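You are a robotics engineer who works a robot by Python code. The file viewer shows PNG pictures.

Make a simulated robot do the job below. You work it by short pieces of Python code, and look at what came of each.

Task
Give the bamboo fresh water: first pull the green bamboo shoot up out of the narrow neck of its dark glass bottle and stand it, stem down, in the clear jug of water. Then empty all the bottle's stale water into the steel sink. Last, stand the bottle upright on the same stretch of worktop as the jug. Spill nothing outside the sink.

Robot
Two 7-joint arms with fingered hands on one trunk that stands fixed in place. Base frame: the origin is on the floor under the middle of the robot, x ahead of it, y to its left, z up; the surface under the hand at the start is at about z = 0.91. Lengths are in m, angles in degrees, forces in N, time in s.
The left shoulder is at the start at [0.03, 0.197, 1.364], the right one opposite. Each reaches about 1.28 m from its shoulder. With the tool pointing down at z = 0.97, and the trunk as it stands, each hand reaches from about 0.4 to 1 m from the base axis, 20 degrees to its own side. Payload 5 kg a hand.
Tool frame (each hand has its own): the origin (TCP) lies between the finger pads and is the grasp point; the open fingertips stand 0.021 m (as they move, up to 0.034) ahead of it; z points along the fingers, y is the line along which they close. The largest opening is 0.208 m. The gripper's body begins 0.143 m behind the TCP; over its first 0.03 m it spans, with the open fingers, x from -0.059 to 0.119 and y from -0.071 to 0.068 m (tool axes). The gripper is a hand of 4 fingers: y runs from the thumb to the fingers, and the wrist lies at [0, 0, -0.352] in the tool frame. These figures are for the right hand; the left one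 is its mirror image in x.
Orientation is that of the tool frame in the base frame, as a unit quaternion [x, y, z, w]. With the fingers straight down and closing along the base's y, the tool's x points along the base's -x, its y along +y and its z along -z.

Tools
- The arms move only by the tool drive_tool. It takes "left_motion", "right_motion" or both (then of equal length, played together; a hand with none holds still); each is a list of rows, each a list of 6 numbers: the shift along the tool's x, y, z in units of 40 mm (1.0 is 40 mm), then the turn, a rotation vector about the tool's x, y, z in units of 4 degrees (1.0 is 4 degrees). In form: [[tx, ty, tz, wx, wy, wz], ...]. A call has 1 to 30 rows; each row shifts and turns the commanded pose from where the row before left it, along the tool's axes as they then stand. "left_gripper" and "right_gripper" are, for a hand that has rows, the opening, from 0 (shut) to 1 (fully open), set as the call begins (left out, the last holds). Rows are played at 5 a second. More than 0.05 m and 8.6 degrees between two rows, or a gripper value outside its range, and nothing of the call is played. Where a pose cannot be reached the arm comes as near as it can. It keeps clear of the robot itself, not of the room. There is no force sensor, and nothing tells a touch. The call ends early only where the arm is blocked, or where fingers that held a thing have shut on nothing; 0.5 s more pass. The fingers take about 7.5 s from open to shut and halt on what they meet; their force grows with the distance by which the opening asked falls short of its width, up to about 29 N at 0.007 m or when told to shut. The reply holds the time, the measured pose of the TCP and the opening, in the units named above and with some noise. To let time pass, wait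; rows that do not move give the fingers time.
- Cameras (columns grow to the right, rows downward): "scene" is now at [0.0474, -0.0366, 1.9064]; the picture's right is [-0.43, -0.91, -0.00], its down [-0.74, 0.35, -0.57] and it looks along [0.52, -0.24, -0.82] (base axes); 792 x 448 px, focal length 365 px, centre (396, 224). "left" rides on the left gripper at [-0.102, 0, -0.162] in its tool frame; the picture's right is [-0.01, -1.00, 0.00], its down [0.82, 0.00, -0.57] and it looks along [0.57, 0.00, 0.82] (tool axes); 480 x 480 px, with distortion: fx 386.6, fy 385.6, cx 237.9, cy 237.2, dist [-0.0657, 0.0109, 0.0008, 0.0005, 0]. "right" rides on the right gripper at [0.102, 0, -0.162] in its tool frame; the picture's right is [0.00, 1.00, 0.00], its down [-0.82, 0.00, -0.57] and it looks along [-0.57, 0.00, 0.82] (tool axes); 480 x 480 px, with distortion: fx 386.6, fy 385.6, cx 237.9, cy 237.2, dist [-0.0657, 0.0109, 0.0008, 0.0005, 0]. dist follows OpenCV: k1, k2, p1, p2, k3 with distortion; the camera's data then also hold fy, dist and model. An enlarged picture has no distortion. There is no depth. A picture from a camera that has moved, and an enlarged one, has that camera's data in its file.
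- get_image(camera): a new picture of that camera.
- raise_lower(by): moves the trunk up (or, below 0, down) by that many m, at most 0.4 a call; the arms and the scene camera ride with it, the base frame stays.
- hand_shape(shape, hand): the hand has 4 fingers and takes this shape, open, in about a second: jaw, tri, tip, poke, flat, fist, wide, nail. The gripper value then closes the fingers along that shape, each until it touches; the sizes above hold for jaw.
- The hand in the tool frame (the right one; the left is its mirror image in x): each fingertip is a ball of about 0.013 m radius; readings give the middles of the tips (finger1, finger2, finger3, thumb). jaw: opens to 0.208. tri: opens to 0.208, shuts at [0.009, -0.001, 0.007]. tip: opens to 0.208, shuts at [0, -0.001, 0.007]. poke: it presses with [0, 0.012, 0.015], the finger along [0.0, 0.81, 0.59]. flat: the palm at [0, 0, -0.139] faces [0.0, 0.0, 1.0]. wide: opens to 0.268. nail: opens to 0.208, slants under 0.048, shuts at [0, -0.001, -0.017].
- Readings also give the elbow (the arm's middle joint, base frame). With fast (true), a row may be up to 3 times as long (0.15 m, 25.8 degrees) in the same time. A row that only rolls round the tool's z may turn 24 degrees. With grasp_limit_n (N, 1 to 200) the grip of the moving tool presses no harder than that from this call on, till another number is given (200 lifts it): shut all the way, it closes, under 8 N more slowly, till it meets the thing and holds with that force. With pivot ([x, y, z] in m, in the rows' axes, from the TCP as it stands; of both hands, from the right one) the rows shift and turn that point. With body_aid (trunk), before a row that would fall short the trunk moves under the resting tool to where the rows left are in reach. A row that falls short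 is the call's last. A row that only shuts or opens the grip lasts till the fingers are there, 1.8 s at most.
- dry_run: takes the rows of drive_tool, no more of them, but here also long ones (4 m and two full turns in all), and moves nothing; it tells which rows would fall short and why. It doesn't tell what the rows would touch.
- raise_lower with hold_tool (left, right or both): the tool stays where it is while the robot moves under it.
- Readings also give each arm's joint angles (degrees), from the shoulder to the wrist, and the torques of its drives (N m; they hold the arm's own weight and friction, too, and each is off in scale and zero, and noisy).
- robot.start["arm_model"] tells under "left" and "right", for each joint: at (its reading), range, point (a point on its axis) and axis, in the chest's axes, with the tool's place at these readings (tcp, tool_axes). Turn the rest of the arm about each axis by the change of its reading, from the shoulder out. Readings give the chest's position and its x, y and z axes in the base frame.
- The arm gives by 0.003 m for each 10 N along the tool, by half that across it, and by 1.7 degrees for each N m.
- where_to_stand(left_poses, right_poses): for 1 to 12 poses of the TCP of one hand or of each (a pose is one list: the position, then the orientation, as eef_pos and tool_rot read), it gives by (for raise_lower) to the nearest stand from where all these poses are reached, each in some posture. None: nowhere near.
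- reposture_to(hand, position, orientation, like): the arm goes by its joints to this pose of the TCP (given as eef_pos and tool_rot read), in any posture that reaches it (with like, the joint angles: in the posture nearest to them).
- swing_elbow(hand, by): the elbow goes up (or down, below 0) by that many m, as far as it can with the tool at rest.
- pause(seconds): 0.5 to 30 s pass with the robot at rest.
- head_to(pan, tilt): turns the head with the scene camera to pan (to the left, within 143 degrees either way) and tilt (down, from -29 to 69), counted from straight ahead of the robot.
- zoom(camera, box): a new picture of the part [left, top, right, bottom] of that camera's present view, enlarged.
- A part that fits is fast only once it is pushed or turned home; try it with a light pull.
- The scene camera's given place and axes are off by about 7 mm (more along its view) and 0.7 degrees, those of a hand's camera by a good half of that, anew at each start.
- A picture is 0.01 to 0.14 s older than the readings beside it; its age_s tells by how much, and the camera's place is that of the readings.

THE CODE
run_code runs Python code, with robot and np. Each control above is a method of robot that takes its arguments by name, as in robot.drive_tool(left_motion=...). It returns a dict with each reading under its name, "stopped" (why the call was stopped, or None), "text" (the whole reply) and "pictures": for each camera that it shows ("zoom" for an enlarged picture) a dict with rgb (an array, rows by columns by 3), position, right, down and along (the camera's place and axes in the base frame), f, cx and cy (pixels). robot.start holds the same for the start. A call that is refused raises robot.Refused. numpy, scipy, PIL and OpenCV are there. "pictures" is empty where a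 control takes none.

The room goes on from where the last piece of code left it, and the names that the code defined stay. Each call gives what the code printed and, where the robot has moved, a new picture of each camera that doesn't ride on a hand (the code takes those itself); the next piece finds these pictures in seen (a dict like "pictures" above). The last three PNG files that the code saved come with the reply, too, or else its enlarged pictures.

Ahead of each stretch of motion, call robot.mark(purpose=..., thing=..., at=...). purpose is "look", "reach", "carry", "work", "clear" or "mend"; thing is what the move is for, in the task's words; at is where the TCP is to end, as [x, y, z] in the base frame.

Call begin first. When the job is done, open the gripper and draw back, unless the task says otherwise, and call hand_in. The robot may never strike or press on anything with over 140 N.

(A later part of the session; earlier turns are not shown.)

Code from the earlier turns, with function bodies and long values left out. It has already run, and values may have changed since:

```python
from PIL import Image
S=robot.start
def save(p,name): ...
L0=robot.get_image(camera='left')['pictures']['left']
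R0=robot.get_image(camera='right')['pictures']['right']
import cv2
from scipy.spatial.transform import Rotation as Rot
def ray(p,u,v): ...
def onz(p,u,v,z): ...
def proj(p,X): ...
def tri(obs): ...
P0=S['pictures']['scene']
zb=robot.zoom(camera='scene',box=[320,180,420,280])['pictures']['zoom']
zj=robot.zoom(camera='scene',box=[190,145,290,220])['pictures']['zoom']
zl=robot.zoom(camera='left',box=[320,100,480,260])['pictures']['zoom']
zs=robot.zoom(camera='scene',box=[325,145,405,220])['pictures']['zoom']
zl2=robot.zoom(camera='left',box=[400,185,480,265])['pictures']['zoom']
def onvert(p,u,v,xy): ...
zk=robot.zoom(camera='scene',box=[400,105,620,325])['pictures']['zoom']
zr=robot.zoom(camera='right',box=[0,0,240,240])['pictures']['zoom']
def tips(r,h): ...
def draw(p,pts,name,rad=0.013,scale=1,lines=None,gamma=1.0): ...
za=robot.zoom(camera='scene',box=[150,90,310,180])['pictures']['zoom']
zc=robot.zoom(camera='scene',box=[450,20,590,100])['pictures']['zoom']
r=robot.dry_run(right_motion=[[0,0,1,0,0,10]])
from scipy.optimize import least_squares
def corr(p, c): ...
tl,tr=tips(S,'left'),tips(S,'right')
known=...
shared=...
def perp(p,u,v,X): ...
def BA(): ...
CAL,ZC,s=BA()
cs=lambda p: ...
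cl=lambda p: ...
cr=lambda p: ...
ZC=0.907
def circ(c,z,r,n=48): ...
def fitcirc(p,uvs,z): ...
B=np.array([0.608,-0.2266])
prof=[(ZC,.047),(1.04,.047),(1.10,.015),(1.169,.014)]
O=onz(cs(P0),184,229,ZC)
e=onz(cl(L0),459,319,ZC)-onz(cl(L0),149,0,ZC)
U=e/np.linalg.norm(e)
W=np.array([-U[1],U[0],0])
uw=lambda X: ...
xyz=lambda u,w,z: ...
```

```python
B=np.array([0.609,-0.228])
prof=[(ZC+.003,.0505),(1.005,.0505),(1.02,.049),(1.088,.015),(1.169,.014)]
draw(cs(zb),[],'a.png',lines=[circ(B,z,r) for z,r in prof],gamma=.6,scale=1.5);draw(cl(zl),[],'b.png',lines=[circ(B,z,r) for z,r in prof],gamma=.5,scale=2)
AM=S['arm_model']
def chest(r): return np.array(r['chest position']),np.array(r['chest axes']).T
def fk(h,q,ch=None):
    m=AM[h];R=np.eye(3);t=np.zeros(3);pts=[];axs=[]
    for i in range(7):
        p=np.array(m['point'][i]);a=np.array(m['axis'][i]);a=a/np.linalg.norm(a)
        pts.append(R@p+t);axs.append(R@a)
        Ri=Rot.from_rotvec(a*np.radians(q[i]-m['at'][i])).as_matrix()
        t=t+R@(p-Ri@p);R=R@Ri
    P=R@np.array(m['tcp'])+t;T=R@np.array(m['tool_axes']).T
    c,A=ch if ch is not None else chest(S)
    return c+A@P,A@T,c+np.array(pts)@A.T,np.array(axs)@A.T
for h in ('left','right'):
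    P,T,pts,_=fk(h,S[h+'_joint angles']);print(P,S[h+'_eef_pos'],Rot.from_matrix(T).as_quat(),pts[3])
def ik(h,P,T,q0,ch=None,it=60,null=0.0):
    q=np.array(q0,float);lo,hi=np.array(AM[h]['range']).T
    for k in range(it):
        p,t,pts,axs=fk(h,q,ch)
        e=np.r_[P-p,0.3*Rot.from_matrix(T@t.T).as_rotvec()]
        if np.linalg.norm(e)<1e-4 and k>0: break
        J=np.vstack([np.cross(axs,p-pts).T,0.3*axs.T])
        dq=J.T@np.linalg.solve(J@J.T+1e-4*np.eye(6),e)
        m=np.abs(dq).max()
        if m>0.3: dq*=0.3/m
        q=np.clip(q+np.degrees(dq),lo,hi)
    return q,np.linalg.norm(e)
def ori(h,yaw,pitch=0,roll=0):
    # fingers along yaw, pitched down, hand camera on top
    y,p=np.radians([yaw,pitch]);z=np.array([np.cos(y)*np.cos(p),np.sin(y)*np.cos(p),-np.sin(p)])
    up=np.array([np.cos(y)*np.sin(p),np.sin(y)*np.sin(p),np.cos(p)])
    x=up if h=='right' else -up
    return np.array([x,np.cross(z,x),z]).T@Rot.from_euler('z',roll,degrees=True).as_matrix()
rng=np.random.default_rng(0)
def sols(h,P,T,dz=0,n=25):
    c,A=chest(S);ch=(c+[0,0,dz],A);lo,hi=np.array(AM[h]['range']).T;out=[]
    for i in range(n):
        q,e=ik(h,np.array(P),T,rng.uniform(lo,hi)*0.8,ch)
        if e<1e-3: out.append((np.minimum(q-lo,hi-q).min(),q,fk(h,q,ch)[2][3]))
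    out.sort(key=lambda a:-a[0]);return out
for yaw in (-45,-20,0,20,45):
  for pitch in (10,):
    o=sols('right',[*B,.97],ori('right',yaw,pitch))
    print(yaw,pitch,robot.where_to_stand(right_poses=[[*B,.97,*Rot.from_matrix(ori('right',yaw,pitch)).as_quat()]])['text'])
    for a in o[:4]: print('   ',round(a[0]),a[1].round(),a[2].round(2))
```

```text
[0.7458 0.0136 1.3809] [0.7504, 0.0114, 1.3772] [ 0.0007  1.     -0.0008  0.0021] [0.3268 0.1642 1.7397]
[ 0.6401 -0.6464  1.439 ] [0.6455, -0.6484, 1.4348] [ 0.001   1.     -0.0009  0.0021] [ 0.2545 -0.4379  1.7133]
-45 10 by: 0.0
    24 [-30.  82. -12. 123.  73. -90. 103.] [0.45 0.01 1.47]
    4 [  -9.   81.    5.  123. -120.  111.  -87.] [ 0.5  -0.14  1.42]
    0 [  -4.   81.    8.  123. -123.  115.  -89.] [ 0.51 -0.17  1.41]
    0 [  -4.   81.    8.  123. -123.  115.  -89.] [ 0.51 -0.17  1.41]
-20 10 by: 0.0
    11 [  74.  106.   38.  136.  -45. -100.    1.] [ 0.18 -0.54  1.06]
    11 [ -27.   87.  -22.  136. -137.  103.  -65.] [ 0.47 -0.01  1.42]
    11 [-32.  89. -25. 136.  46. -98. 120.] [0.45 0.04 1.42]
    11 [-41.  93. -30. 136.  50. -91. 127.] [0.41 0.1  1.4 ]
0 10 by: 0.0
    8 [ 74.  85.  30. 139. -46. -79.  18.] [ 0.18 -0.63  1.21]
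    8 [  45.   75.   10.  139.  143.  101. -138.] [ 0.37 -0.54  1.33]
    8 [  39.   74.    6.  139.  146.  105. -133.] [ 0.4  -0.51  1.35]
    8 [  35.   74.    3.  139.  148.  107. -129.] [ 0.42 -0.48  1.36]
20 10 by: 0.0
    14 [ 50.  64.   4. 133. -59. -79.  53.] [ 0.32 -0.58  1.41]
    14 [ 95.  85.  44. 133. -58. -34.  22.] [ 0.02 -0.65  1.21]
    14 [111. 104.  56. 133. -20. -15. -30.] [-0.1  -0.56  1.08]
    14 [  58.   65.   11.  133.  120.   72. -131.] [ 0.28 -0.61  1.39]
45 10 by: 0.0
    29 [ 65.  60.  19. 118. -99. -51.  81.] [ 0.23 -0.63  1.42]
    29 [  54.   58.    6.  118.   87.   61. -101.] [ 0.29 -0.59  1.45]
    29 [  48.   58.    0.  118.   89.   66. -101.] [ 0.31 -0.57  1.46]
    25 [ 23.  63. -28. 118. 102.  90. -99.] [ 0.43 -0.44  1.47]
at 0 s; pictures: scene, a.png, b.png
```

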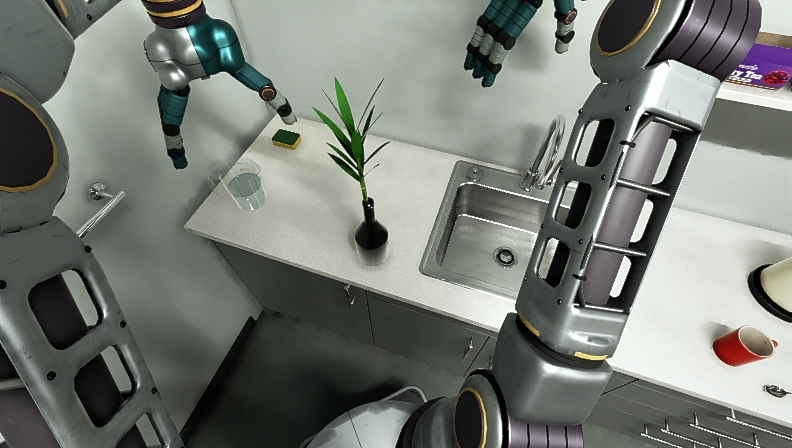

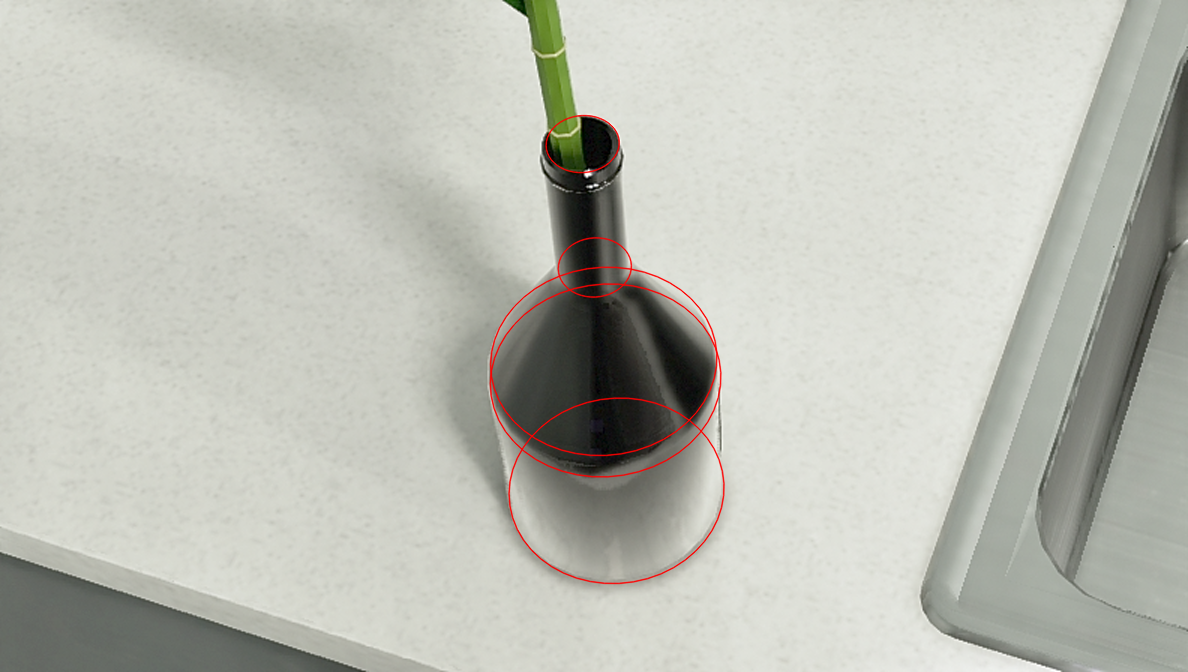

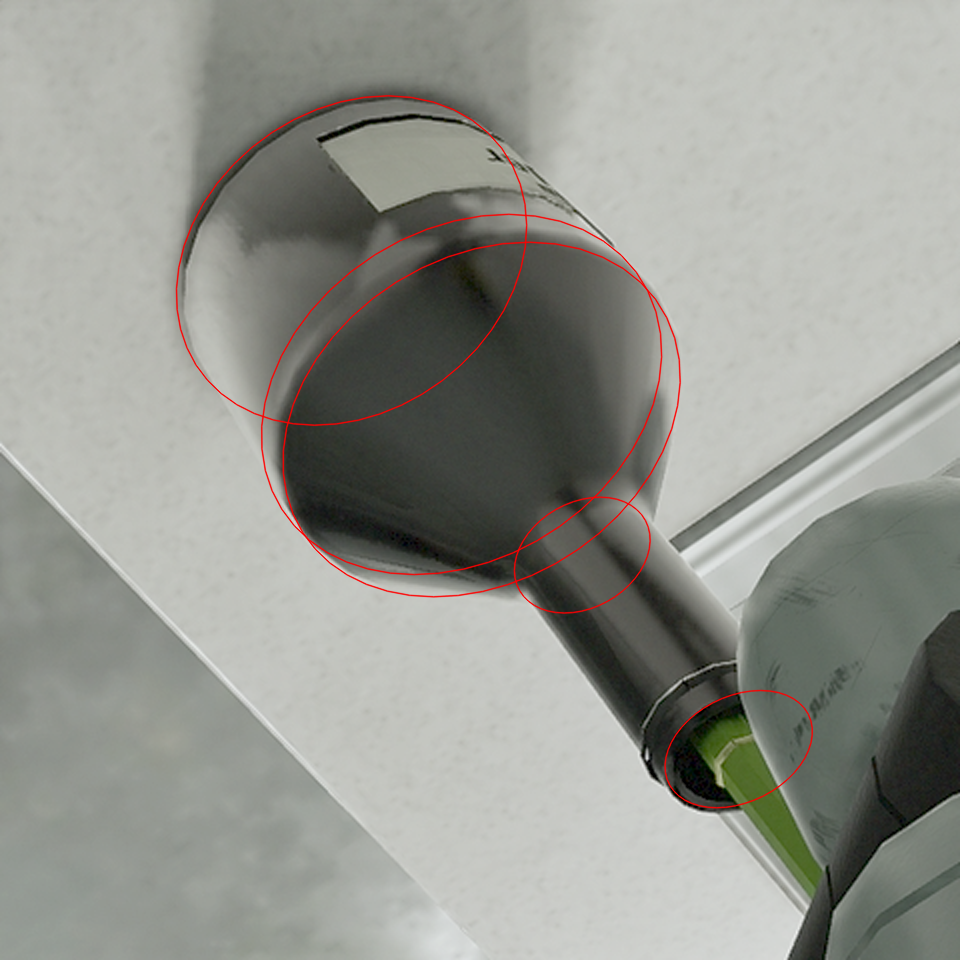

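```python
from scipy.spatial.transform import Slerp
def pose(r,h): return np.array(r[h+'_eef_pos'],float),Rot.from_quat(r[h+'_tool_rot']).as_matrix()
def rows(p0,path):
    P,T=p0;out=[]
    for P2,T2 in path:
        out.append([*(T.T@(P2-P)/0.04),*(np.degrees(Rot.from_matrix(T.T@T2).as_rotvec())/4)]);P,T=P2,T2
    return [[float(x) for x in r] for r in out]
def rmax(rw):
    a=np.array(rw);return round(np.linalg.norm(a[:,:3],axis=1).max()*.04,4),round(np.linalg.norm(a[:,3:],axis=1).max()*4,2)
def ease(n,a=0.3):
    t=(np.arange(n)+.5)/n;v=np.minimum(1,np.minimum(t,1-t)/a);v=np.sin(v*np.pi/2);return np.cumsum(v)/v.sum()
def bez(ctrl,s):
    c=[np.array(x,float) for x in ctrl]
    while len(c)>1: c=[(1-s)*a+s*b for a,b in zip(c,c[1:])]
    return c[0]
def slerp(T0,T1,s): return T0@Rot.from_rotvec(s*Rot.from_matrix(T0.T@T1).as_rotvec()).as_matrix()
def curve(p0,p1,n,via=(),a=0.3): return [(bez([p0[0],*via,p1[0]],s),slerp(p0[1],p1[1],s)) for s in ease(n,a)]
def track(h,path,q0,ch=None,every=5):
    q=np.array(q0,float);Q=[]
    for i,(P,T) in enumerate(path):
        q,e=ik(h,P,T,q,ch);Q.append(q);pts=fk(h,q,ch)[2]
        if every and (i%every==every-1 or e>1e-3): print(h,i,q.round(),'err %.3f'%e,'tcp',P.round(2),'elbow',pts[3].round(2),'wrist',pts[5].round(2))
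    return Q
print('baseboard',uw(onz(cs(P0),255,322,0)),uw(onz(cs(P0),186,440,0)))
J=np.array([0.993,0.067])
TRg=ori('right',28,15);PRg=np.array([*B,0.970]);PRp=PRg-0.115*TRg[:,2]
TLg=ori('left',-72,0);PLg=np.array([0.613,-0.221,1.225]);PLp=PLg-0.11*TLg[:,2]
r0,l0=pose(S,'right'),pose(S,'left')
pr=curve(r0,(PRp,TRg),30,via=[[0.50,-0.42,1.32],PRp-0.06*TRg[:,2]+[0,0,.03]])
pl=curve(l0,(PLp,TLg),30,via=[PLp-0.12*TLg[:,2]+[.04,0,0]])
print(rmax(rows(r0,pr)),rmax(rows(l0,pl)))
QR=track('right',pr,S['right_joint angles']);QL=track('left',pl,S['left_joint angles'])
mouth_t=TRg.T@(np.array([*B,1.169])-PRg)
def pourpose(m,yaw,pitch,roll):
    T=ori('right',yaw,pitch,roll);return (xyz(*m)-T@mouth_t,T)
seqR=pr[2::3]+[(PRg,TRg),(PRg+[0,0,.04],TRg),pourpose((.91,.21,1.2),28,15,25),pourpose((.95,.24,1.13),28,15,60),pourpose((.96,.25,1.04),28,13,90),pourpose((.96,.25,.96),28,8,120),pourpose((.96,.25,.93),28,2,155),pourpose((.96,.25,1.04),28,13,90),pourpose((.91,.21,1.2),28,15,25),(PRg,TRg)]
print(robot.dry_run(right_motion=rows(r0,seqR))['text'])
TLj=ori('left',-25,0)
seqL=pl[2::3]+[(PLg,TLg),(PLg+[0,0,.15],TLg),(PLg+[0,0,.30],TLg),(np.array([*J,1.42]),TLj),(np.array([*J,1.225]),TLj),(np.array([*J,1.225])-.15*TLj[:,2],TLj)]
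print(robot.dry_run(left_motion=rows(l0,seqL))['text'])
_=track('right',seqR[10:],QR[-1],every=1);_=track('left',seqL[10:],QL[-1],every=1)
```

```text
baseboard [-0.0562 -0.004   0.    ] [-0.0575 -0.5827  0.    ]
(np.float64(0.0335), np.float64(6.72)) (np.float64(0.0156), np.float64(4.69))
right 4 [  28.   22.    3.   62.  -12.   92. -105.] err 0.000 tcp [ 0.61 -0.59  1.4 ] elbow [ 0.23 -0.44  1.73] wrist [ 0.62 -0.64  1.75]
right 9 [ 34.  15.   1.  88.   7.  79. -89.] err 0.000 tcp [ 0.55 -0.48  1.31] elbow [ 0.17 -0.44  1.76] wrist [ 0.53 -0.64  1.62]
right 14 [ 43.  16.  -2. 112.  31.  64. -88.] err 0.000 tcp [ 0.5  -0.39  1.19] elbow [ 0.15 -0.46  1.74] wrist [ 0.42 -0.63  1.43]
right 19 [  54.   27.   -1.  127.   61.   56. -102.] err 0.000 tcp [ 0.49 -0.33  1.09] elbow [ 0.18 -0.53  1.67] wrist [ 0.31 -0.58  1.25]
right 24 [  64.   44.    3.  136.   89.   59. -116.] err 0.000 tcp [ 0.5  -0.29  1.02] elbow [ 0.19 -0.61  1.55] wrist [ 0.23 -0.49  1.12]
right 29 [  66.   51.    6.  139.  101.   64. -120.] err 0.000 tcp [ 0.51 -0.28  1.  ] elbow [ 0.19 -0.63  1.49] wrist [ 0.21 -0.44  1.09]
left 4 [-30.  31. -12.  82. -11.  67. 108.] err 0.000 tcp [0.72 0.01 1.35] elbow [0.28 0.21 1.77] wrist [0.68 0.04 1.7 ]
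left 9 [-24.  17.  -7. 112.  -7.  34.  93.] err 0.000 tcp [ 0.67 -0.    1.3 ] elbow [0.19 0.29 1.81] wrist [0.55 0.11 1.62]
left 14 [ 25.  15.  38. 132.  35.   6.  30.] err 0.000 tcp [ 0.62 -0.03  1.26] elbow [0.19 0.39 1.77] wrist [0.46 0.17 1.5 ]
left 19 [ 61.  49.  72. 140.  20. -11.   6.] err 0.000 tcp [ 0.59 -0.06  1.24] elbow [0.25 0.59 1.54] wrist [0.43 0.22 1.38]
left 24 [ 67.  75.  69. 136.   1.  -2.  -8.] err 0.000 tcp [ 0.58 -0.1   1.23] elbow [0.25 0.62 1.33] wrist [0.45 0.23 1.27]
left 29 [ 67.  84.  69. 131.  -4.   6. -14.] err 0.000 tcp [ 0.58 -0.12  1.23] elbow [0.25 0.61 1.25] wrist [0.47 0.22 1.22]
every row is in reach
right fingertips at the last pose, as now bent (base frame): [[0.68, -0.321, 1.004], [0.671, -0.325, 0.968], [0.663, -0.33, 0.933], [0.559, -0.119, 0.969]]
every row is in reach
left fingertips at the last pose, as now bent (base frame): [[0.912, 0.235, 1.263], [0.912, 0.235, 1.226], [0.913, 0.235, 1.189], [0.811, 0.02, 1.226]]
right 0 [  58.   58.   13.  132.  115.   60. -124.] err 0.000 tcp [ 0.61 -0.23  0.97] elbow [ 0.27 -0.61  1.44] wrist [ 0.31 -0.39  1.06]
right 1 [  58.   53.   14.  136.  116.   59. -122.] err 0.000 tcp [ 0.61 -0.23  1.01] elbow [ 0.26 -0.6   1.49] wrist [ 0.31 -0.39  1.1 ]
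right 2 [ 79.  43.   4. 129.  78.  66. -75.] err 0.000 tcp [ 0.44 -0.42  1.02] elbow [ 0.1  -0.64  1.55] wrist [ 0.14 -0.58  1.11]
right 3 [ 79.  42.   0. 135.  78.  67. -46.] err 0.000 tcp [ 0.41 -0.39  1.02] elbow [ 0.1  -0.64  1.55] wrist [ 0.11 -0.55  1.11]
right 4 [ 77.  44.   0. 136.  80.  68. -19.] err 0.000 tcp [ 0.42 -0.37  1.03] elbow [ 0.11 -0.64  1.54] wrist [ 0.12 -0.53  1.11]
right 5 [ 76.  45.   0. 132.  80.  73.  14.] err 0.000 tcp [ 0.45 -0.38  1.05] elbow [ 0.12 -0.64  1.53] wrist [ 0.14 -0.54  1.1 ]
right 6 [ 74.  42.   0. 123.  78.  82.  62.] err 0.000 tcp [ 0.48 -0.46  1.1 ] elbow [ 0.13 -0.63  1.56] wrist [ 0.17 -0.62  1.11]
right 7 [ 78.  44.   1. 136.  80.  68. -19.] err 0.000 tcp [ 0.42 -0.37  1.03] elbow [ 0.1  -0.64  1.54] wrist [ 0.12 -0.53  1.11]
right 8 [ 80.  43.   4. 129.  78.  65. -75.] err 0.000 tcp [ 0.44 -0.42  1.02] elbow [ 0.09 -0.64  1.55] wrist [ 0.14 -0.58  1.11]
right 9 [  64.   60.   19.  132.  114.   55. -127.] err 0.000 tcp [ 0.61 -0.23  0.97] elbow [ 0.23 -0.63  1.43] wrist [ 0.31 -0.39  1.06]
left 0 [ 53.  89.  68. 125.  -4.  -3. -14.] err 0.000 tcp [ 0.61 -0.22  1.23] elbow [0.35 0.53 1.23] wrist [0.5  0.11 1.22]
left 1 [ 48.  74.  78. 128.   6.  -6.  -4.] err 0.000 tcp [ 0.61 -0.22  1.38] elbow [0.37 0.54 1.37] wrist [0.5  0.11 1.37]
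left 2 [ 46.  58.  87. 124.  16.  -2.   4.] err 0.000 tcp [ 0.61 -0.22  1.52] elbow [0.34 0.53 1.51] wrist [0.5  0.11 1.52]
left 3 [ 47.  69.  78. 102.   7. -27.  -2.] err 0.000 tcp [0.99 0.07 1.42] elbow [0.37 0.54 1.41] wrist [0.67 0.22 1.42]
left 4 [ 53.  91.  76. 100. -13. -24.  -4.] err 0.000 tcp [0.99 0.07 1.23] elbow [0.35 0.52 1.23] wrist [0.67 0.22 1.23]
left 5 [ 69.  88.  75. 120. -14. -28.  -4.] err 0.000 tcp [0.86 0.13 1.23] elbow [0.24 0.61 1.22] wrist [0.54 0.28 1.22]
at 0 s; pictures: scene
```

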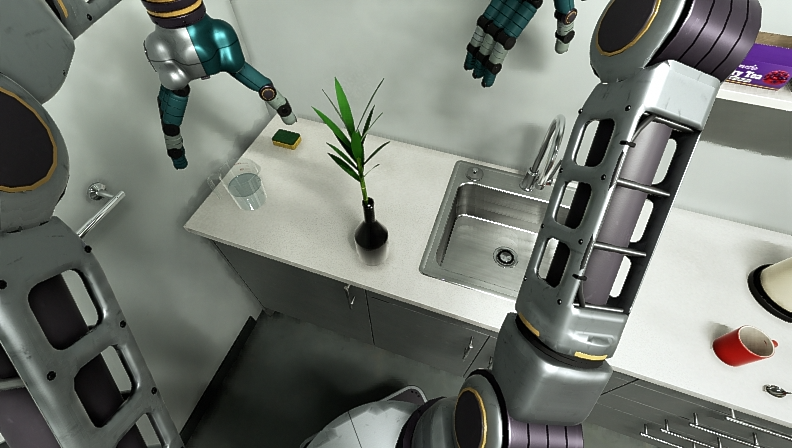

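```python
def handballs(h,gap):
    s=1 if h=='right' else -1;g=gap/2+.013;out=[]
    for x in (-.037,0,.037):
        out+=[(x,g,.008,.014),(x,g+.008,-.02,.016),(x,max(g+.012,.06),-.06,.018),(x,.06,-.11,.022),(x,.04,-.16,.03)]
    out+=[(0,-g,.006,.014),(0,-g-.005,-.02,.016),(0,-max(g+.01,.055),-.06,.018),(0,-.06,-.11,.025),(0,-.03,-.16,.045)]
    out+=[(s*.10,0,-.165,.03),(0,0,-.2,.06),(0,0,-.27,.06),(0,0,-.352,.08)]
    return np.array(out)
def world(h,P,T,gap):
    b=handballs(h,gap);return P+b[:,:3]@T.T,b[:,3]
def clear(a,b): return (np.linalg.norm(a[0][:,None]-b[0][None],axis=2)-a[1][:,None]-b[1][None]).min()
leaves=(np.array([[.615,-.218,z] for z in (1.2,1.25,1.32,1.38,1.45)]),np.array([.007,.01,.075,.11,.12]))
bott=(np.array([[*B,z] for z in (.92,.96,1.0,1.05,1.1,1.15)]),np.array([.052,.052,.052,.035,.016,.016]))
tap=(np.array([xyz(1.05,w,z) for w,z in ((.365,1.13),(.365,1.17),(.38,1.22),(.42,1.26),(.46,1.27),(.52,1.24),(.557,1.18),(.557,1.1),(.557,1.0))]),np.full(9,.02))
for i in range(0,30,2):
    gr=max(.15,.208-.0277*.2*i);gl=max(.06,.208-.0277*.2*i)
    a=world('right',*pr[i],gr);b=world('left',*pl[i],gl)
    print(i,'R leaves %.3f bottle %.3f tap %.3f top %.3f | L leaves %.3f bottle %.3f | hands %.3f'%(clear(a,leaves),clear(a,bott),clear(a,tap),(a[0][:,2]-a[1]).min()-ZC,clear(b,leaves),clear(b,bott),clear(a,b)))
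print(robot.dry_run(left_motion=rows(l0,pl),right_motion=rows(r0,pr))['text'])
```

```text
0 R leaves 0.164 bottle 0.378 tap 0.147 top 0.505 | L leaves 0.030 bottle 0.258 | hands 0.375
2 R leaves 0.151 bottle 0.363 tap 0.127 top 0.490 | L leaves 0.024 bottle 0.250 | hands 0.372
4 R leaves 0.124 bottle 0.333 tap 0.105 top 0.460 | L leaves 0.012 bottle 0.234 | hands 0.355
6 R leaves 0.092 bottle 0.292 tap 0.099 top 0.417 | L leaves 0.006 bottle 0.214 | hands 0.325
8 R leaves 0.069 bottle 0.248 tap 0.120 top 0.368 | L leaves 0.007 bottle 0.196 | hands 0.294
10 R leaves 0.051 bottle 0.205 tap 0.141 top 0.319 | L leaves 0.014 bottle 0.180 | hands 0.265
12 R leaves 0.046 bottle 0.163 tap 0.157 top 0.269 | L leaves 0.026 bottle 0.169 | hands 0.239
14 R leaves 0.057 bottle 0.126 tap 0.131 top 0.223 | L leaves 0.041 bottle 0.160 | hands 0.222
16 R leaves 0.078 bottle 0.096 tap 0.108 top 0.180 | L leaves 0.051 bottle 0.153 | hands 0.215
18 R leaves 0.105 bottle 0.081 tap 0.116 top 0.144 | L leaves 0.060 bottle 0.146 | hands 0.218
20 R leaves 0.122 bottle 0.084 tap 0.147 top 0.114 | L leaves 0.065 bottle 0.138 | hands 0.226
22 R leaves 0.147 bottle 0.073 tap 0.192 top 0.093 | L leaves 0.066 bottle 0.130 | hands 0.238
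24 R leaves 0.171 bottle 0.070 tap 0.234 top 0.071 | L leaves 0.056 bottle 0.121 | hands 0.233
26 R leaves 0.187 bottle 0.067 tap 0.265 top 0.051 | L leaves 0.042 bottle 0.104 | hands 0.223
28 R leaves 0.196 bottle 0.067 tap 0.281 top 0.042 | L leaves 0.034 bottle 0.095 | hands 0.217
every row is in reach
left fingertips at the last pose, as now bent (base frame): [[0.692, -0.087, 1.263], [0.692, -0.087, 1.226], [0.692, -0.087, 1.189], [0.467, -0.159, 1.226]]
right fingertips at the last pose, as now bent (base frame): [[0.582, -0.373, 1.034], [0.573, -0.377, 0.998], [0.565, -0.382, 0.962], [0.461, -0.171, 0.998]]
at 0 s; pictures: scene
```

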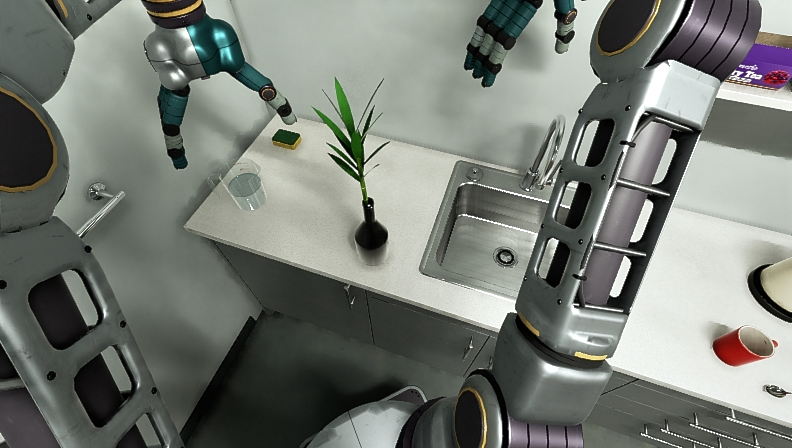

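```python
pl=curve(l0,(PLp,TLg),30,via=[[0.73,0.06,1.30],PLp-0.11*TLg[:,2]+[.03,0,0]])
pr=curve(r0,(PRp,TRg),30,via=[[0.48,-0.45,1.31],PRp-0.06*TRg[:,2]+[0,0,.03]])
m=np.array([[clear(world('right',*pr[i],max(.15,.208-.0055*i)),o) for o in (leaves,bott,tap)]+[clear(world('left',*pl[i],max(.06,.208-.0055*i)),leaves)] for i in range(30)]).min(0)
print(m,rmax(rows(l0,pl)),rmax(rows(r0,pr)))
d=robot.dry_run(left_motion=rows(l0,pl),right_motion=rows(r0,pr));print(d['text'])
def show(r):
    print('t',r['time_s'],'stopped',r['stopped'],'chest',r['chest position'])
    for h in ('left','right'): print(h,r[h+'_eef_pos'],r[h+'_tool_rot'],'gap',r[h+'_finger_gap'],'q',r[h+'_joint angles'],'elbow',r[h+'_elbow'],'\n  tips',r[h+'_fingertips'],'\n  tau',r[h+'_joint torques'])
def pic(c): return robot.get_image(camera=c)['pictures'][c]
def zoom(c,box): return robot.zoom(camera=c,box=[int(x) for x in box])['pictures']['zoom']
if m.min()>0.025 and d['text'].startswith('every row'):
    robot.mark(purpose='reach',thing='green bamboo shoot and its dark glass bottle',at=[float(x) for x in PLp])
    r=robot.drive_tool(left_motion=rows(l0,pl),right_motion=rows(r0,pr),left_gripper=0.27,right_gripper=0.72);show(r)
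    print(r['pictures'].keys())
    L1=pic('left');R1=pic('right');save(L1,'l1.png');save(R1,'r1.png')
```

```text
[0.0611 0.0668 0.0882 0.0316] (np.float64(0.0142), np.float64(4.69)) (np.float64(0.0334), np.float64(6.72))
every row is in reach
left fingertips at the last pose, as now bent (base frame): [[0.692, -0.087, 1.263], [0.692, -0.087, 1.226], [0.692, -0.087, 1.189], [0.467, -0.159, 1.226]]
right fingertips at the last pose, as now bent (base frame): [[0.582, -0.373, 1.034], [0.573, -0.377, 0.998], [0.565, -0.382, 0.962], [0.46, -0.171, 0.998]]
t 7.5 stopped None chest [0.0047, -0.0006, 1.3636]
left [0.5786, -0.1158, 1.2266] [0.414, 0.573, -0.412, 0.575] gap 0.0572 q [37.5, 49.6, 31.7, 131.7, 91.7, 47.5, -94.4] elbow [0.3512, 0.4981, 1.5545] 
  tips [[-0.0373, 0.0413, 0.0083], [0.0004, 0.041, 0.0072], [0.0373, 0.041, 0.008], [0.0002, -0.0441, 0.0061]] 
  tau [-11.08, -32.27, 20.72, 2.08, -0.28, 8.14, -0.16]
right [0.5105, -0.2778, 1.0012] [0.769, 0.193, 0.591, -0.147] gap 0.1481 q [66.1, 50.8, 5.0, 139.2, 100.5, 64.2, -120.8] elbow [0.1969, -0.6287, 1.4966] 
  tips [[0.0377, 0.0872, 0.0092], [0.0002, 0.0863, 0.0096], [-0.0367, 0.0874, 0.0094], [-0.0006, -0.0906, 0.0045]] 
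  tau [-8.03, -36.16, 9.82, 6.94, -2.97, 4.42, 0.13]
dict_keys([])
at 8 s; pictures: scene, l1.png, r1.png
```

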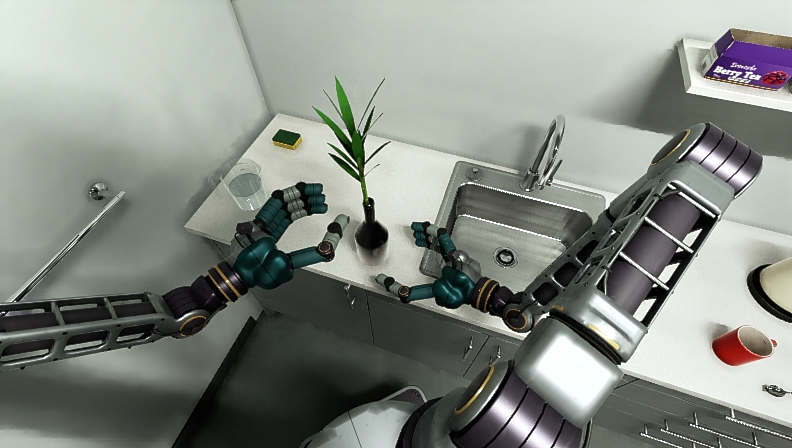

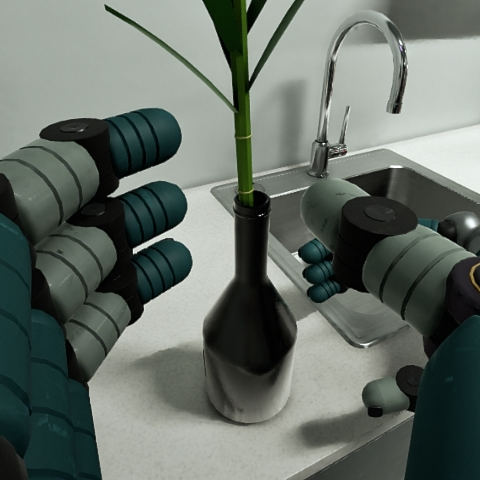

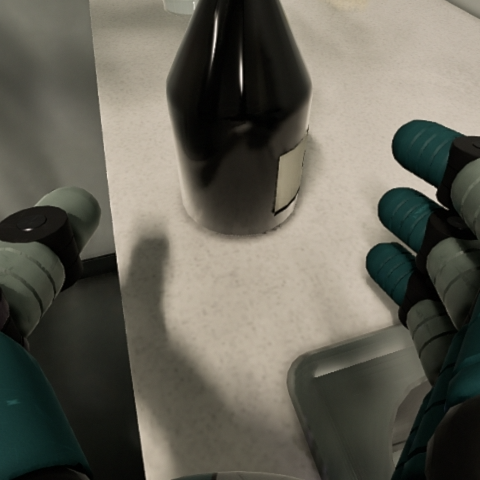

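```python
r1=r
P1=seen['scene']
zl3=zoom('left',[120,0,360,240]);zs3=zoom('scene',[290,140,430,260]);zk2=zoom('scene',[400,105,640,325])
prof=[(ZC+.003,.0505),(1.012,.0505),(1.088,.015),(1.169,.014)]
draw(cl(zl3),tips(r,'left'),'a.png',scale=2,gamma=.7,lines=[circ(B,z,r_) for z,r_ in prof[2:]])
draw(cs(zs3),list(tips(r,'left'))+list(tips(r,'right')),'b.png',scale=2,gamma=.7)
draw(cl(L1),list(tips(r,'left'))+list(tips(r,'right')),'/tmp/c1.png',lines=[circ(B,z,r_) for z,r_ in prof],scale=1.6,gamma=.7);draw(cr(R1),tips(r,'right'),'/tmp/c2.png',lines=[circ(B,z,r_) for z,r_ in prof],scale=1.6,gamma=.7)
Image.fromarray(np.hstack([np.array(Image.open('/tmp/c1.png')),np.array(Image.open('/tmp/c2.png'))])).save('c.png')
print(PLp,PRp)
for h,T in (('left',TLg),('right',TRg)): print(np.degrees(Rot.from_matrix(T.T@pose(r,h)[1]).as_rotvec()))
```

```text
[ 0.579  -0.1164  1.225 ] [ 0.5109 -0.2801  0.9998]
[-0.529  -0.0359  0.2264]
[ 0.0546  0.0576 -0.1357]
at 8 s; pictures: c1.png, c2.png, c.png
```

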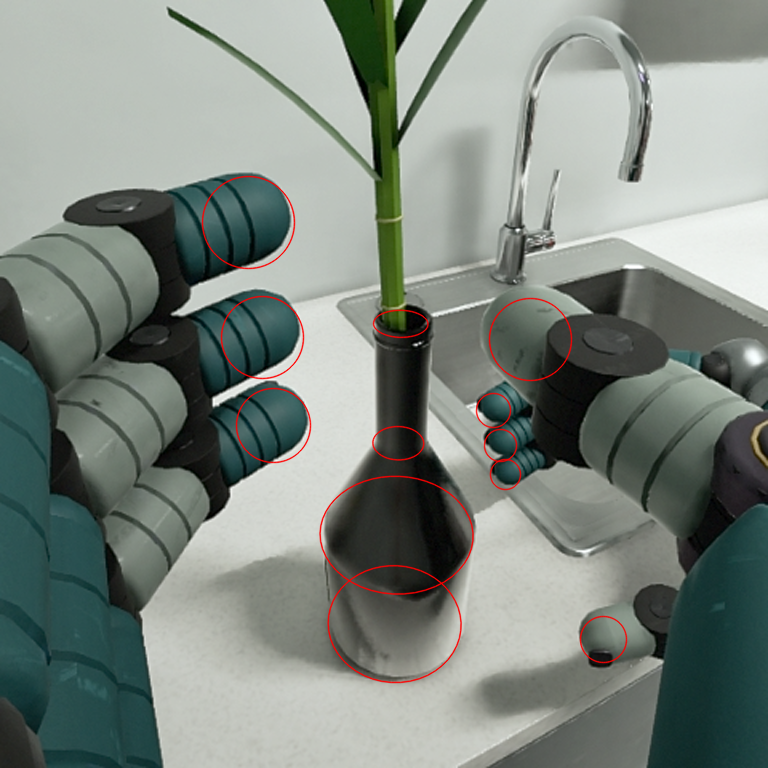

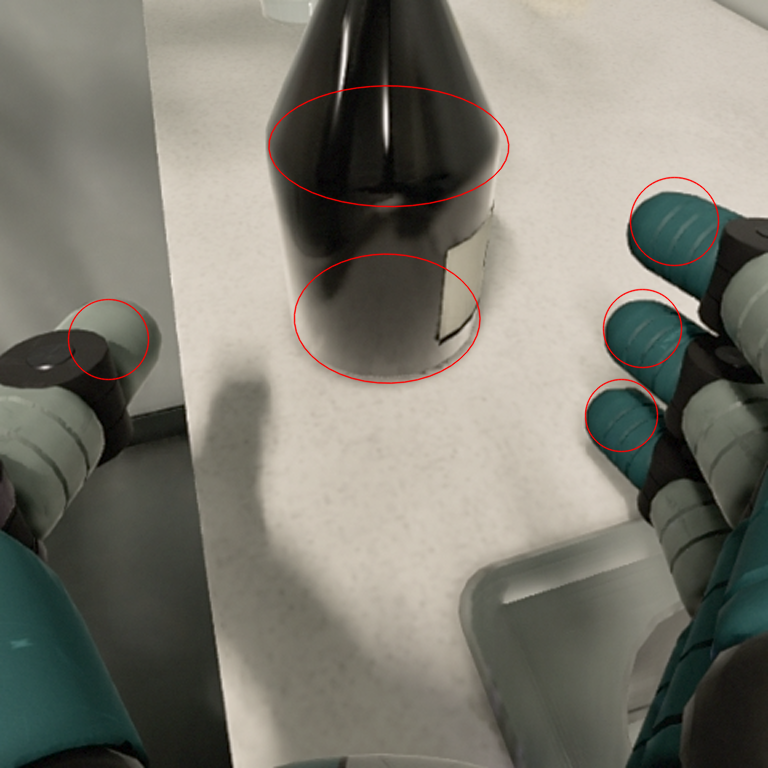

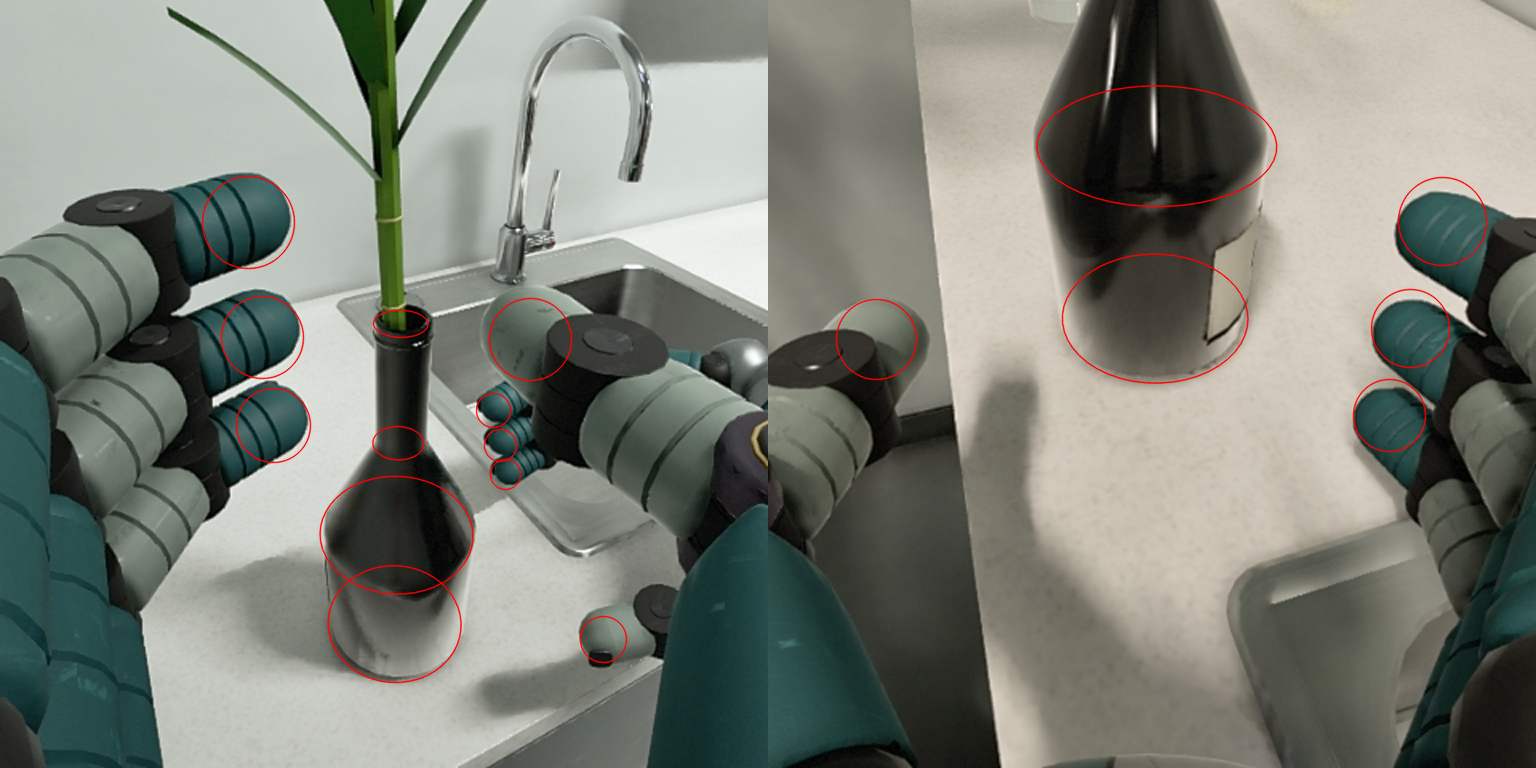

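View /workdir/runs/start0/a.png

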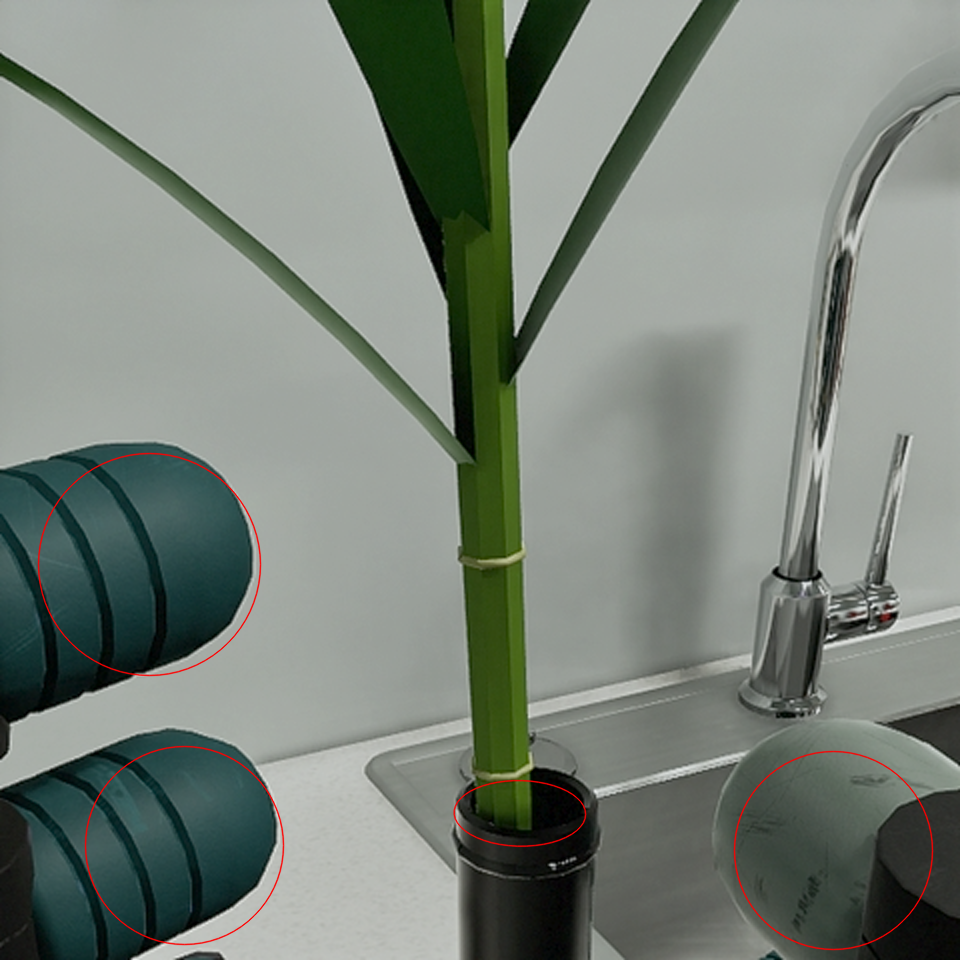

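View /workdir/runs/start0/b.png

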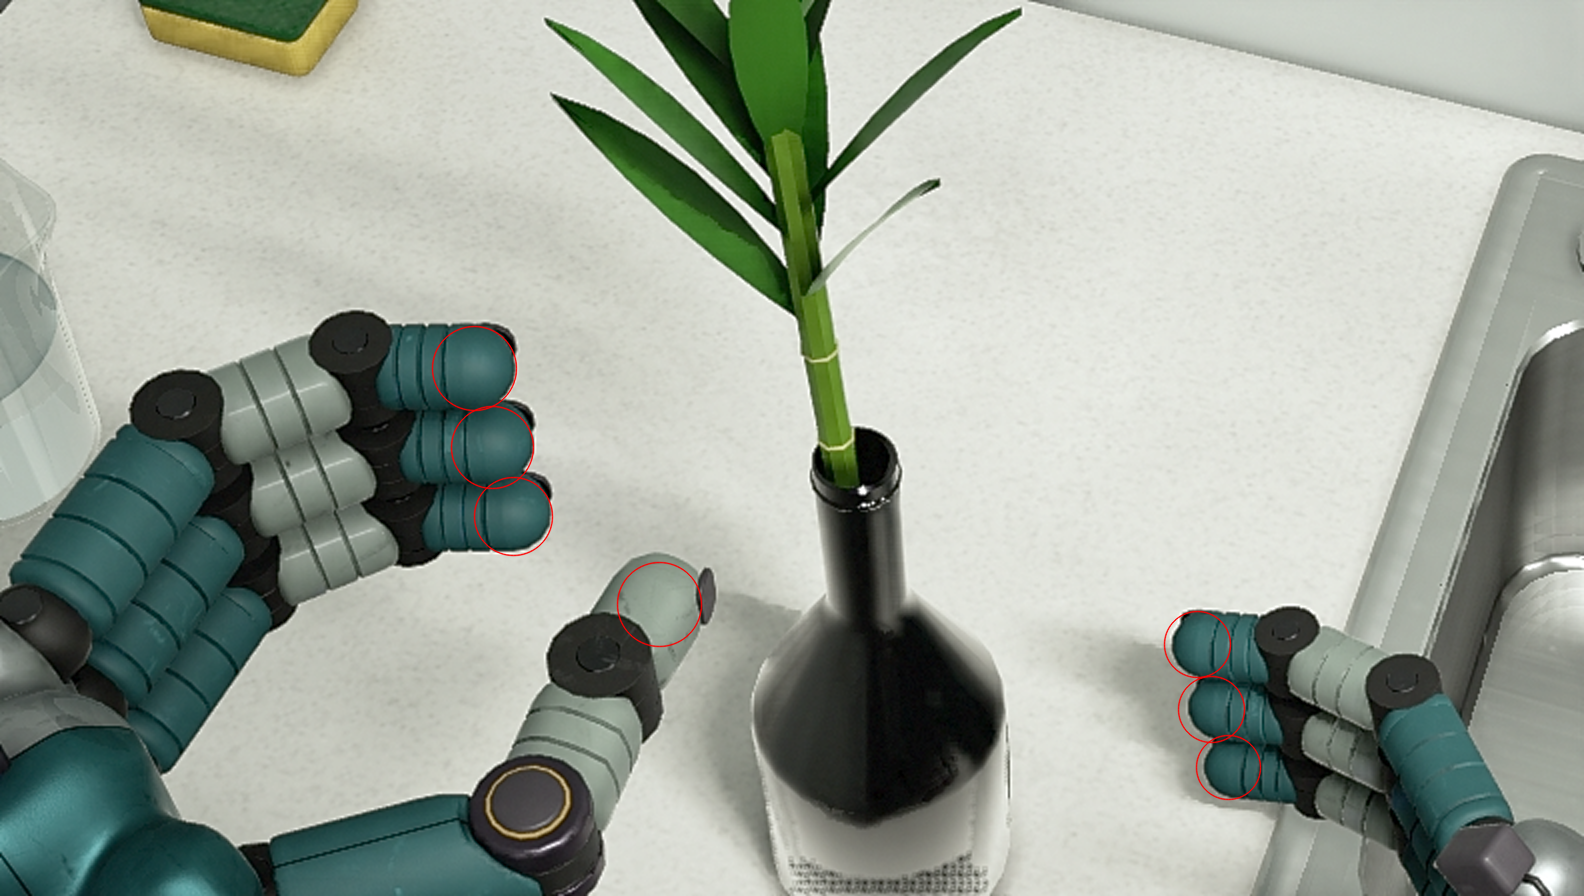

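```python
tl1,tr1=tips(r1,'left'),tips(r1,'right')
known=known[:6]+[('s',zs3,474/2,366/2,tl1[0],.001),('s',zs3,492/2,444/2,tl1[1],.001),('s',zs3,513/2,513/2,tl1[2],.001),('s',zs3,1203/2,644/2,tr1[0],.001),('s',zs3,1219/2,708/2,tr1[1],.001),('s',zs3,1234/2,767/2,tr1[2],.001),
('l',zl3,141/2,553/2,tl1[0],.001),('l',zl3,177/2,829/2,tl1[1],.001),('l',zl3,829/2,835/2,tl1[3],.001),('l',L1,270/1.6,419/1.6,tl1[2],.001),('l',L1,496/1.6,409/1.6,tr1[0],.0015),('l',L1,605/1.6,634/1.6,tr1[3],.002),
('r',R1,671/1.6,234/1.6,tr1[0],.001),('r',R1,644/1.6,338/1.6,tr1[1],.001),('r',R1,621/1.6,423/1.6,tr1[2],.001),('r',R1,116/1.6,344/1.6,tr1[3],.001)]
shared=[[('s',zs,415,338),('l',zl2,255,247),('l',zl3,526/2,804/2),('s',zs3,856/2,458/2)],[('s',zs,398,322),('l',zl2,279,261),('l',zl3,503/2,768/2),('s',zs3,837/2,440/2)],[('s',zs,385,252),('l',zl3,492/2,556/2),('s',zs3,819/2,351/2)],
 [('s',zs3,552/2,95/2),('l',L1,168/1.6,10/1.6)],[('s',zs3,797/2,316/2),('l',zl3,465/2,460/2)],[('s',zs3,812/2,290/2),('l',zl3,514/2,378/2)]]+shared[2:5]
CAL,zc_,s=BA()
for k in CAL: print(k,CAL[k][:3],np.degrees(CAL[k][3:]))
print(zc_,2*s.cost)
for ob in shared: 
    X,e=tri([(corr(p,CAL[k]),u,v) for k,p,u,v in ob]);print(X,np.array(e))
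def plane(p,a,b):
    o,d1=ray(p,*a);_,d2=ray(p,*b);n=np.cross(d1,d2);n/=np.linalg.norm(n);return n,n@o
def line2(pl1,pl2,z):
    return np.linalg.solve(np.array([pl1[0],pl2[0],[0,0,1]]),[pl1[1],pl2[1],z])
pa=plane(cl(zl3),(503/2,790/2),(477/2,230/2));pb=plane(cs(zs3),(841/2,465/2),(785/2,150/2))
for z in (.915,1.17,1.225,1.3): print(line2(pa,pb,z))
ax=line2(pa,pb,1.3)-line2(pa,pb,1.17);ax/=np.linalg.norm(ax);print(ax,np.degrees(np.arccos(ax[2])))
for z in (.907,.91,.913):
    print(z,'R',fitcirc(cr(R1),np.array([(293,325),(310,355),(345,373),(385,378),(430,370),(465,345),(476,320)])/1.6,z)[0],'L',fitcirc(cl(L1),np.array([(330,635),(345,660),(370,674),(400,678),(430,669),(452,650),(463,625)])/1.6,z)[0])
pc=plane(cr(R1),((266+501)/3.2,135/1.6),((290+478)/3.2,305/1.6));pd=plane(cl(L1),((325+476)/3.2,520/1.6),((376+431)/3.2,360/1.6))
print('bottle axis',line2(pc,pd,.93),line2(pc,pd,1.0))
print('spout',uw(tri([(cl(L1),630/1.6,180/1.6),(cs(zk),456,166)])[0]))
```

```text
s [0.0003 0.0015 0.0024] [0.1308 0.2628 0.5682]
l [-0.0011  0.0036  0.0015] [-0.1953 -0.4402  0.05  ]
r [-0.0026 -0.0027 -0.0062] [-0.4871  0.2    -0.2124]
0.9051617628247994 49.48918197851592
[ 0.6067 -0.2255  1.1708] [0.0006 0.0014 0.0002 0.001 ]
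[ 0.6104 -0.2214  1.1809] [0.0009 0.0015 0.0003 0.0006]
[ 0.6119 -0.2187  1.2259] [0.0003 0.0002 0.0001]
[ 0.6715 -0.1616  1.3126] [0.0001 0.0001]
[ 0.6147 -0.2133  1.2444] [0.001 0.001]
[ 0.6084 -0.2178  1.2589] [0.0005 0.0005]
[ 0.7508 -0.6919  0.9402] [0.0006 0.0006]
[ 0.7514 -0.6921  0.9147] [0.0006 0.0006]
[ 0.8381 -0.6735  0.9112] [0.001 0.001]
[ 0.5994 -0.2298  0.915 ]
[ 0.61   -0.2214  1.17  ]
[ 0.6123 -0.2195  1.225 ]
[ 0.6154 -0.2171  1.3   ]
[0.0416 0.0331 0.9986] 3.0475452688344813
0.907 R [ 0.6156 -0.2219  0.0519] L [ 0.6108 -0.2332  0.0523]
0.91 R [ 0.6128 -0.2234  0.0512] L [ 0.6102 -0.2312  0.052 ]
0.913 R [ 0.61   -0.2248  0.0506] L [ 0.6096 -0.2293  0.0516]
bottle axis [ 0.6056 -0.2274  0.93  ] [ 0.6056 -0.2266  1.    ]
spout [1.0469 0.3602 1.1189]
at 8 s; pictures: none, as the robot has not moved
```

```python
ZC=0.91;B=np.array([0.607,-0.226])
def align(a,b):
    v=np.cross(a,b);s=np.linalg.norm(v);return Rot.from_rotvec(v/max(s,1e-9)*np.arctan2(s,np.dot(a,b))).as_matrix()
stem_ax=ax.copy()
TLg2=align([0,0,1.],stem_ax)@TLg
stemP=np.array([0.6118,-0.2194,1.217])
PLg=stemP-TLg2@np.array([0,-0.0005,0.007])
PRg=np.array([*B,0.970])-0.003*np.array([*TRg[:2,2],0])
robot.mark(purpose='reach',thing='green bamboo shoot and its dark glass bottle',at=[float(x) for x in PLg])
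r=robot.hand_shape(shape='tip',hand='left');show(r)
l0,r0=pose(r,'left'),pose(r,'right')
n=26
r=robot.drive_tool(left_motion=rows(l0,curve(l0,(PLg,TLg2),n)),right_motion=rows(r0,curve(r0,(PRg,TRg),n)),left_gripper=0.2,right_gripper=0.63);show(r)
L2=pic('left');R2=pic('right');zs4=zoom('scene',[300,150,450,290])
Image.fromarray(np.hstack([L2['rgb'],R2['rgb']])).resize((1440,720),Image.BICUBIC).save('a.png');draw(cs(zs4),[],'b.png',scale=2,gamma=.7)
print(PLg,PRg)
```

```text
t 8.4 stopped None chest [0.0048, -0.0006, 1.3636]
left [0.5786, -0.1159, 1.2265] [0.415, 0.572, -0.413, 0.574] gap 0.1963 q [37.6, 49.6, 31.7, 131.8, 91.8, 47.5, -94.6] elbow [0.3512, 0.4981, 1.5545] 
  tips [[-0.0385, 0.1553, -0.0119], [-0.0001, 0.1149, 0.009], [0.0369, 0.1546, -0.011], [0.0002, -0.1148, 0.0072]] 
  tau [-11.65, -32.95, 20.0, 0.85, -0.26, 8.17, -0.37]
right [0.5107, -0.2779, 1.0011] [0.769, 0.194, 0.592, -0.147] gap 0.1481 q [66.1, 50.8, 5.0, 139.1, 100.4, 64.2, -120.8] elbow [0.1969, -0.6287, 1.4966] 
  tips [[0.0377, 0.0872, 0.0092], [0.0002, 0.0863, 0.0096], [-0.0367, 0.0874, 0.0094], [-0.0006, -0.0906, 0.0045]] 
  tau [-5.98, -36.05, 10.8, 7.72, -2.64, 4.57, -0.1]
t 17.4 stopped None chest [0.0044, -0.0004, 1.3621]
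left [0.6099, -0.2121, 1.2174] [0.397, 0.577, -0.437, 0.564] gap 0.0422 q [28.3, 58.2, 33.8, 125.7, 102.5, 44.2, -98.5] elbow [0.4149, 0.4428, 1.5114] 
  tips [[-0.0371, 0.1636, -0.0199], [-0.0003, 0.0327, 0.0084], [0.0364, 0.1635, -0.0194], [-0.0006, -0.0354, 0.0056]] 
  tau [-13.47, -34.89, 23.63, 1.45, -0.74, 7.98, -0.31]
right [0.6048, -0.2294, 0.9703] [0.77, 0.191, 0.589, -0.151] gap 0.1292 q [57.6, 57.6, 11.2, 133.0, 113.8, 61.1, -123.2] elbow [0.2657, -0.6078, 1.4513] 
  tips [[0.0373, 0.0773, 0.0089], [0.0, 0.0785, 0.0085], [-0.0378, 0.0781, 0.0088], [0.0009, -0.0807, 0.0053]] 
  tau [-11.83, -35.84, 14.79, 5.46, -2.9, 4.24, -0.01]
[ 0.6101 -0.2126  1.2168] [ 0.6044 -0.2274  0.97  ]
at 17 s; pictures: scene, a.png, b.png
```

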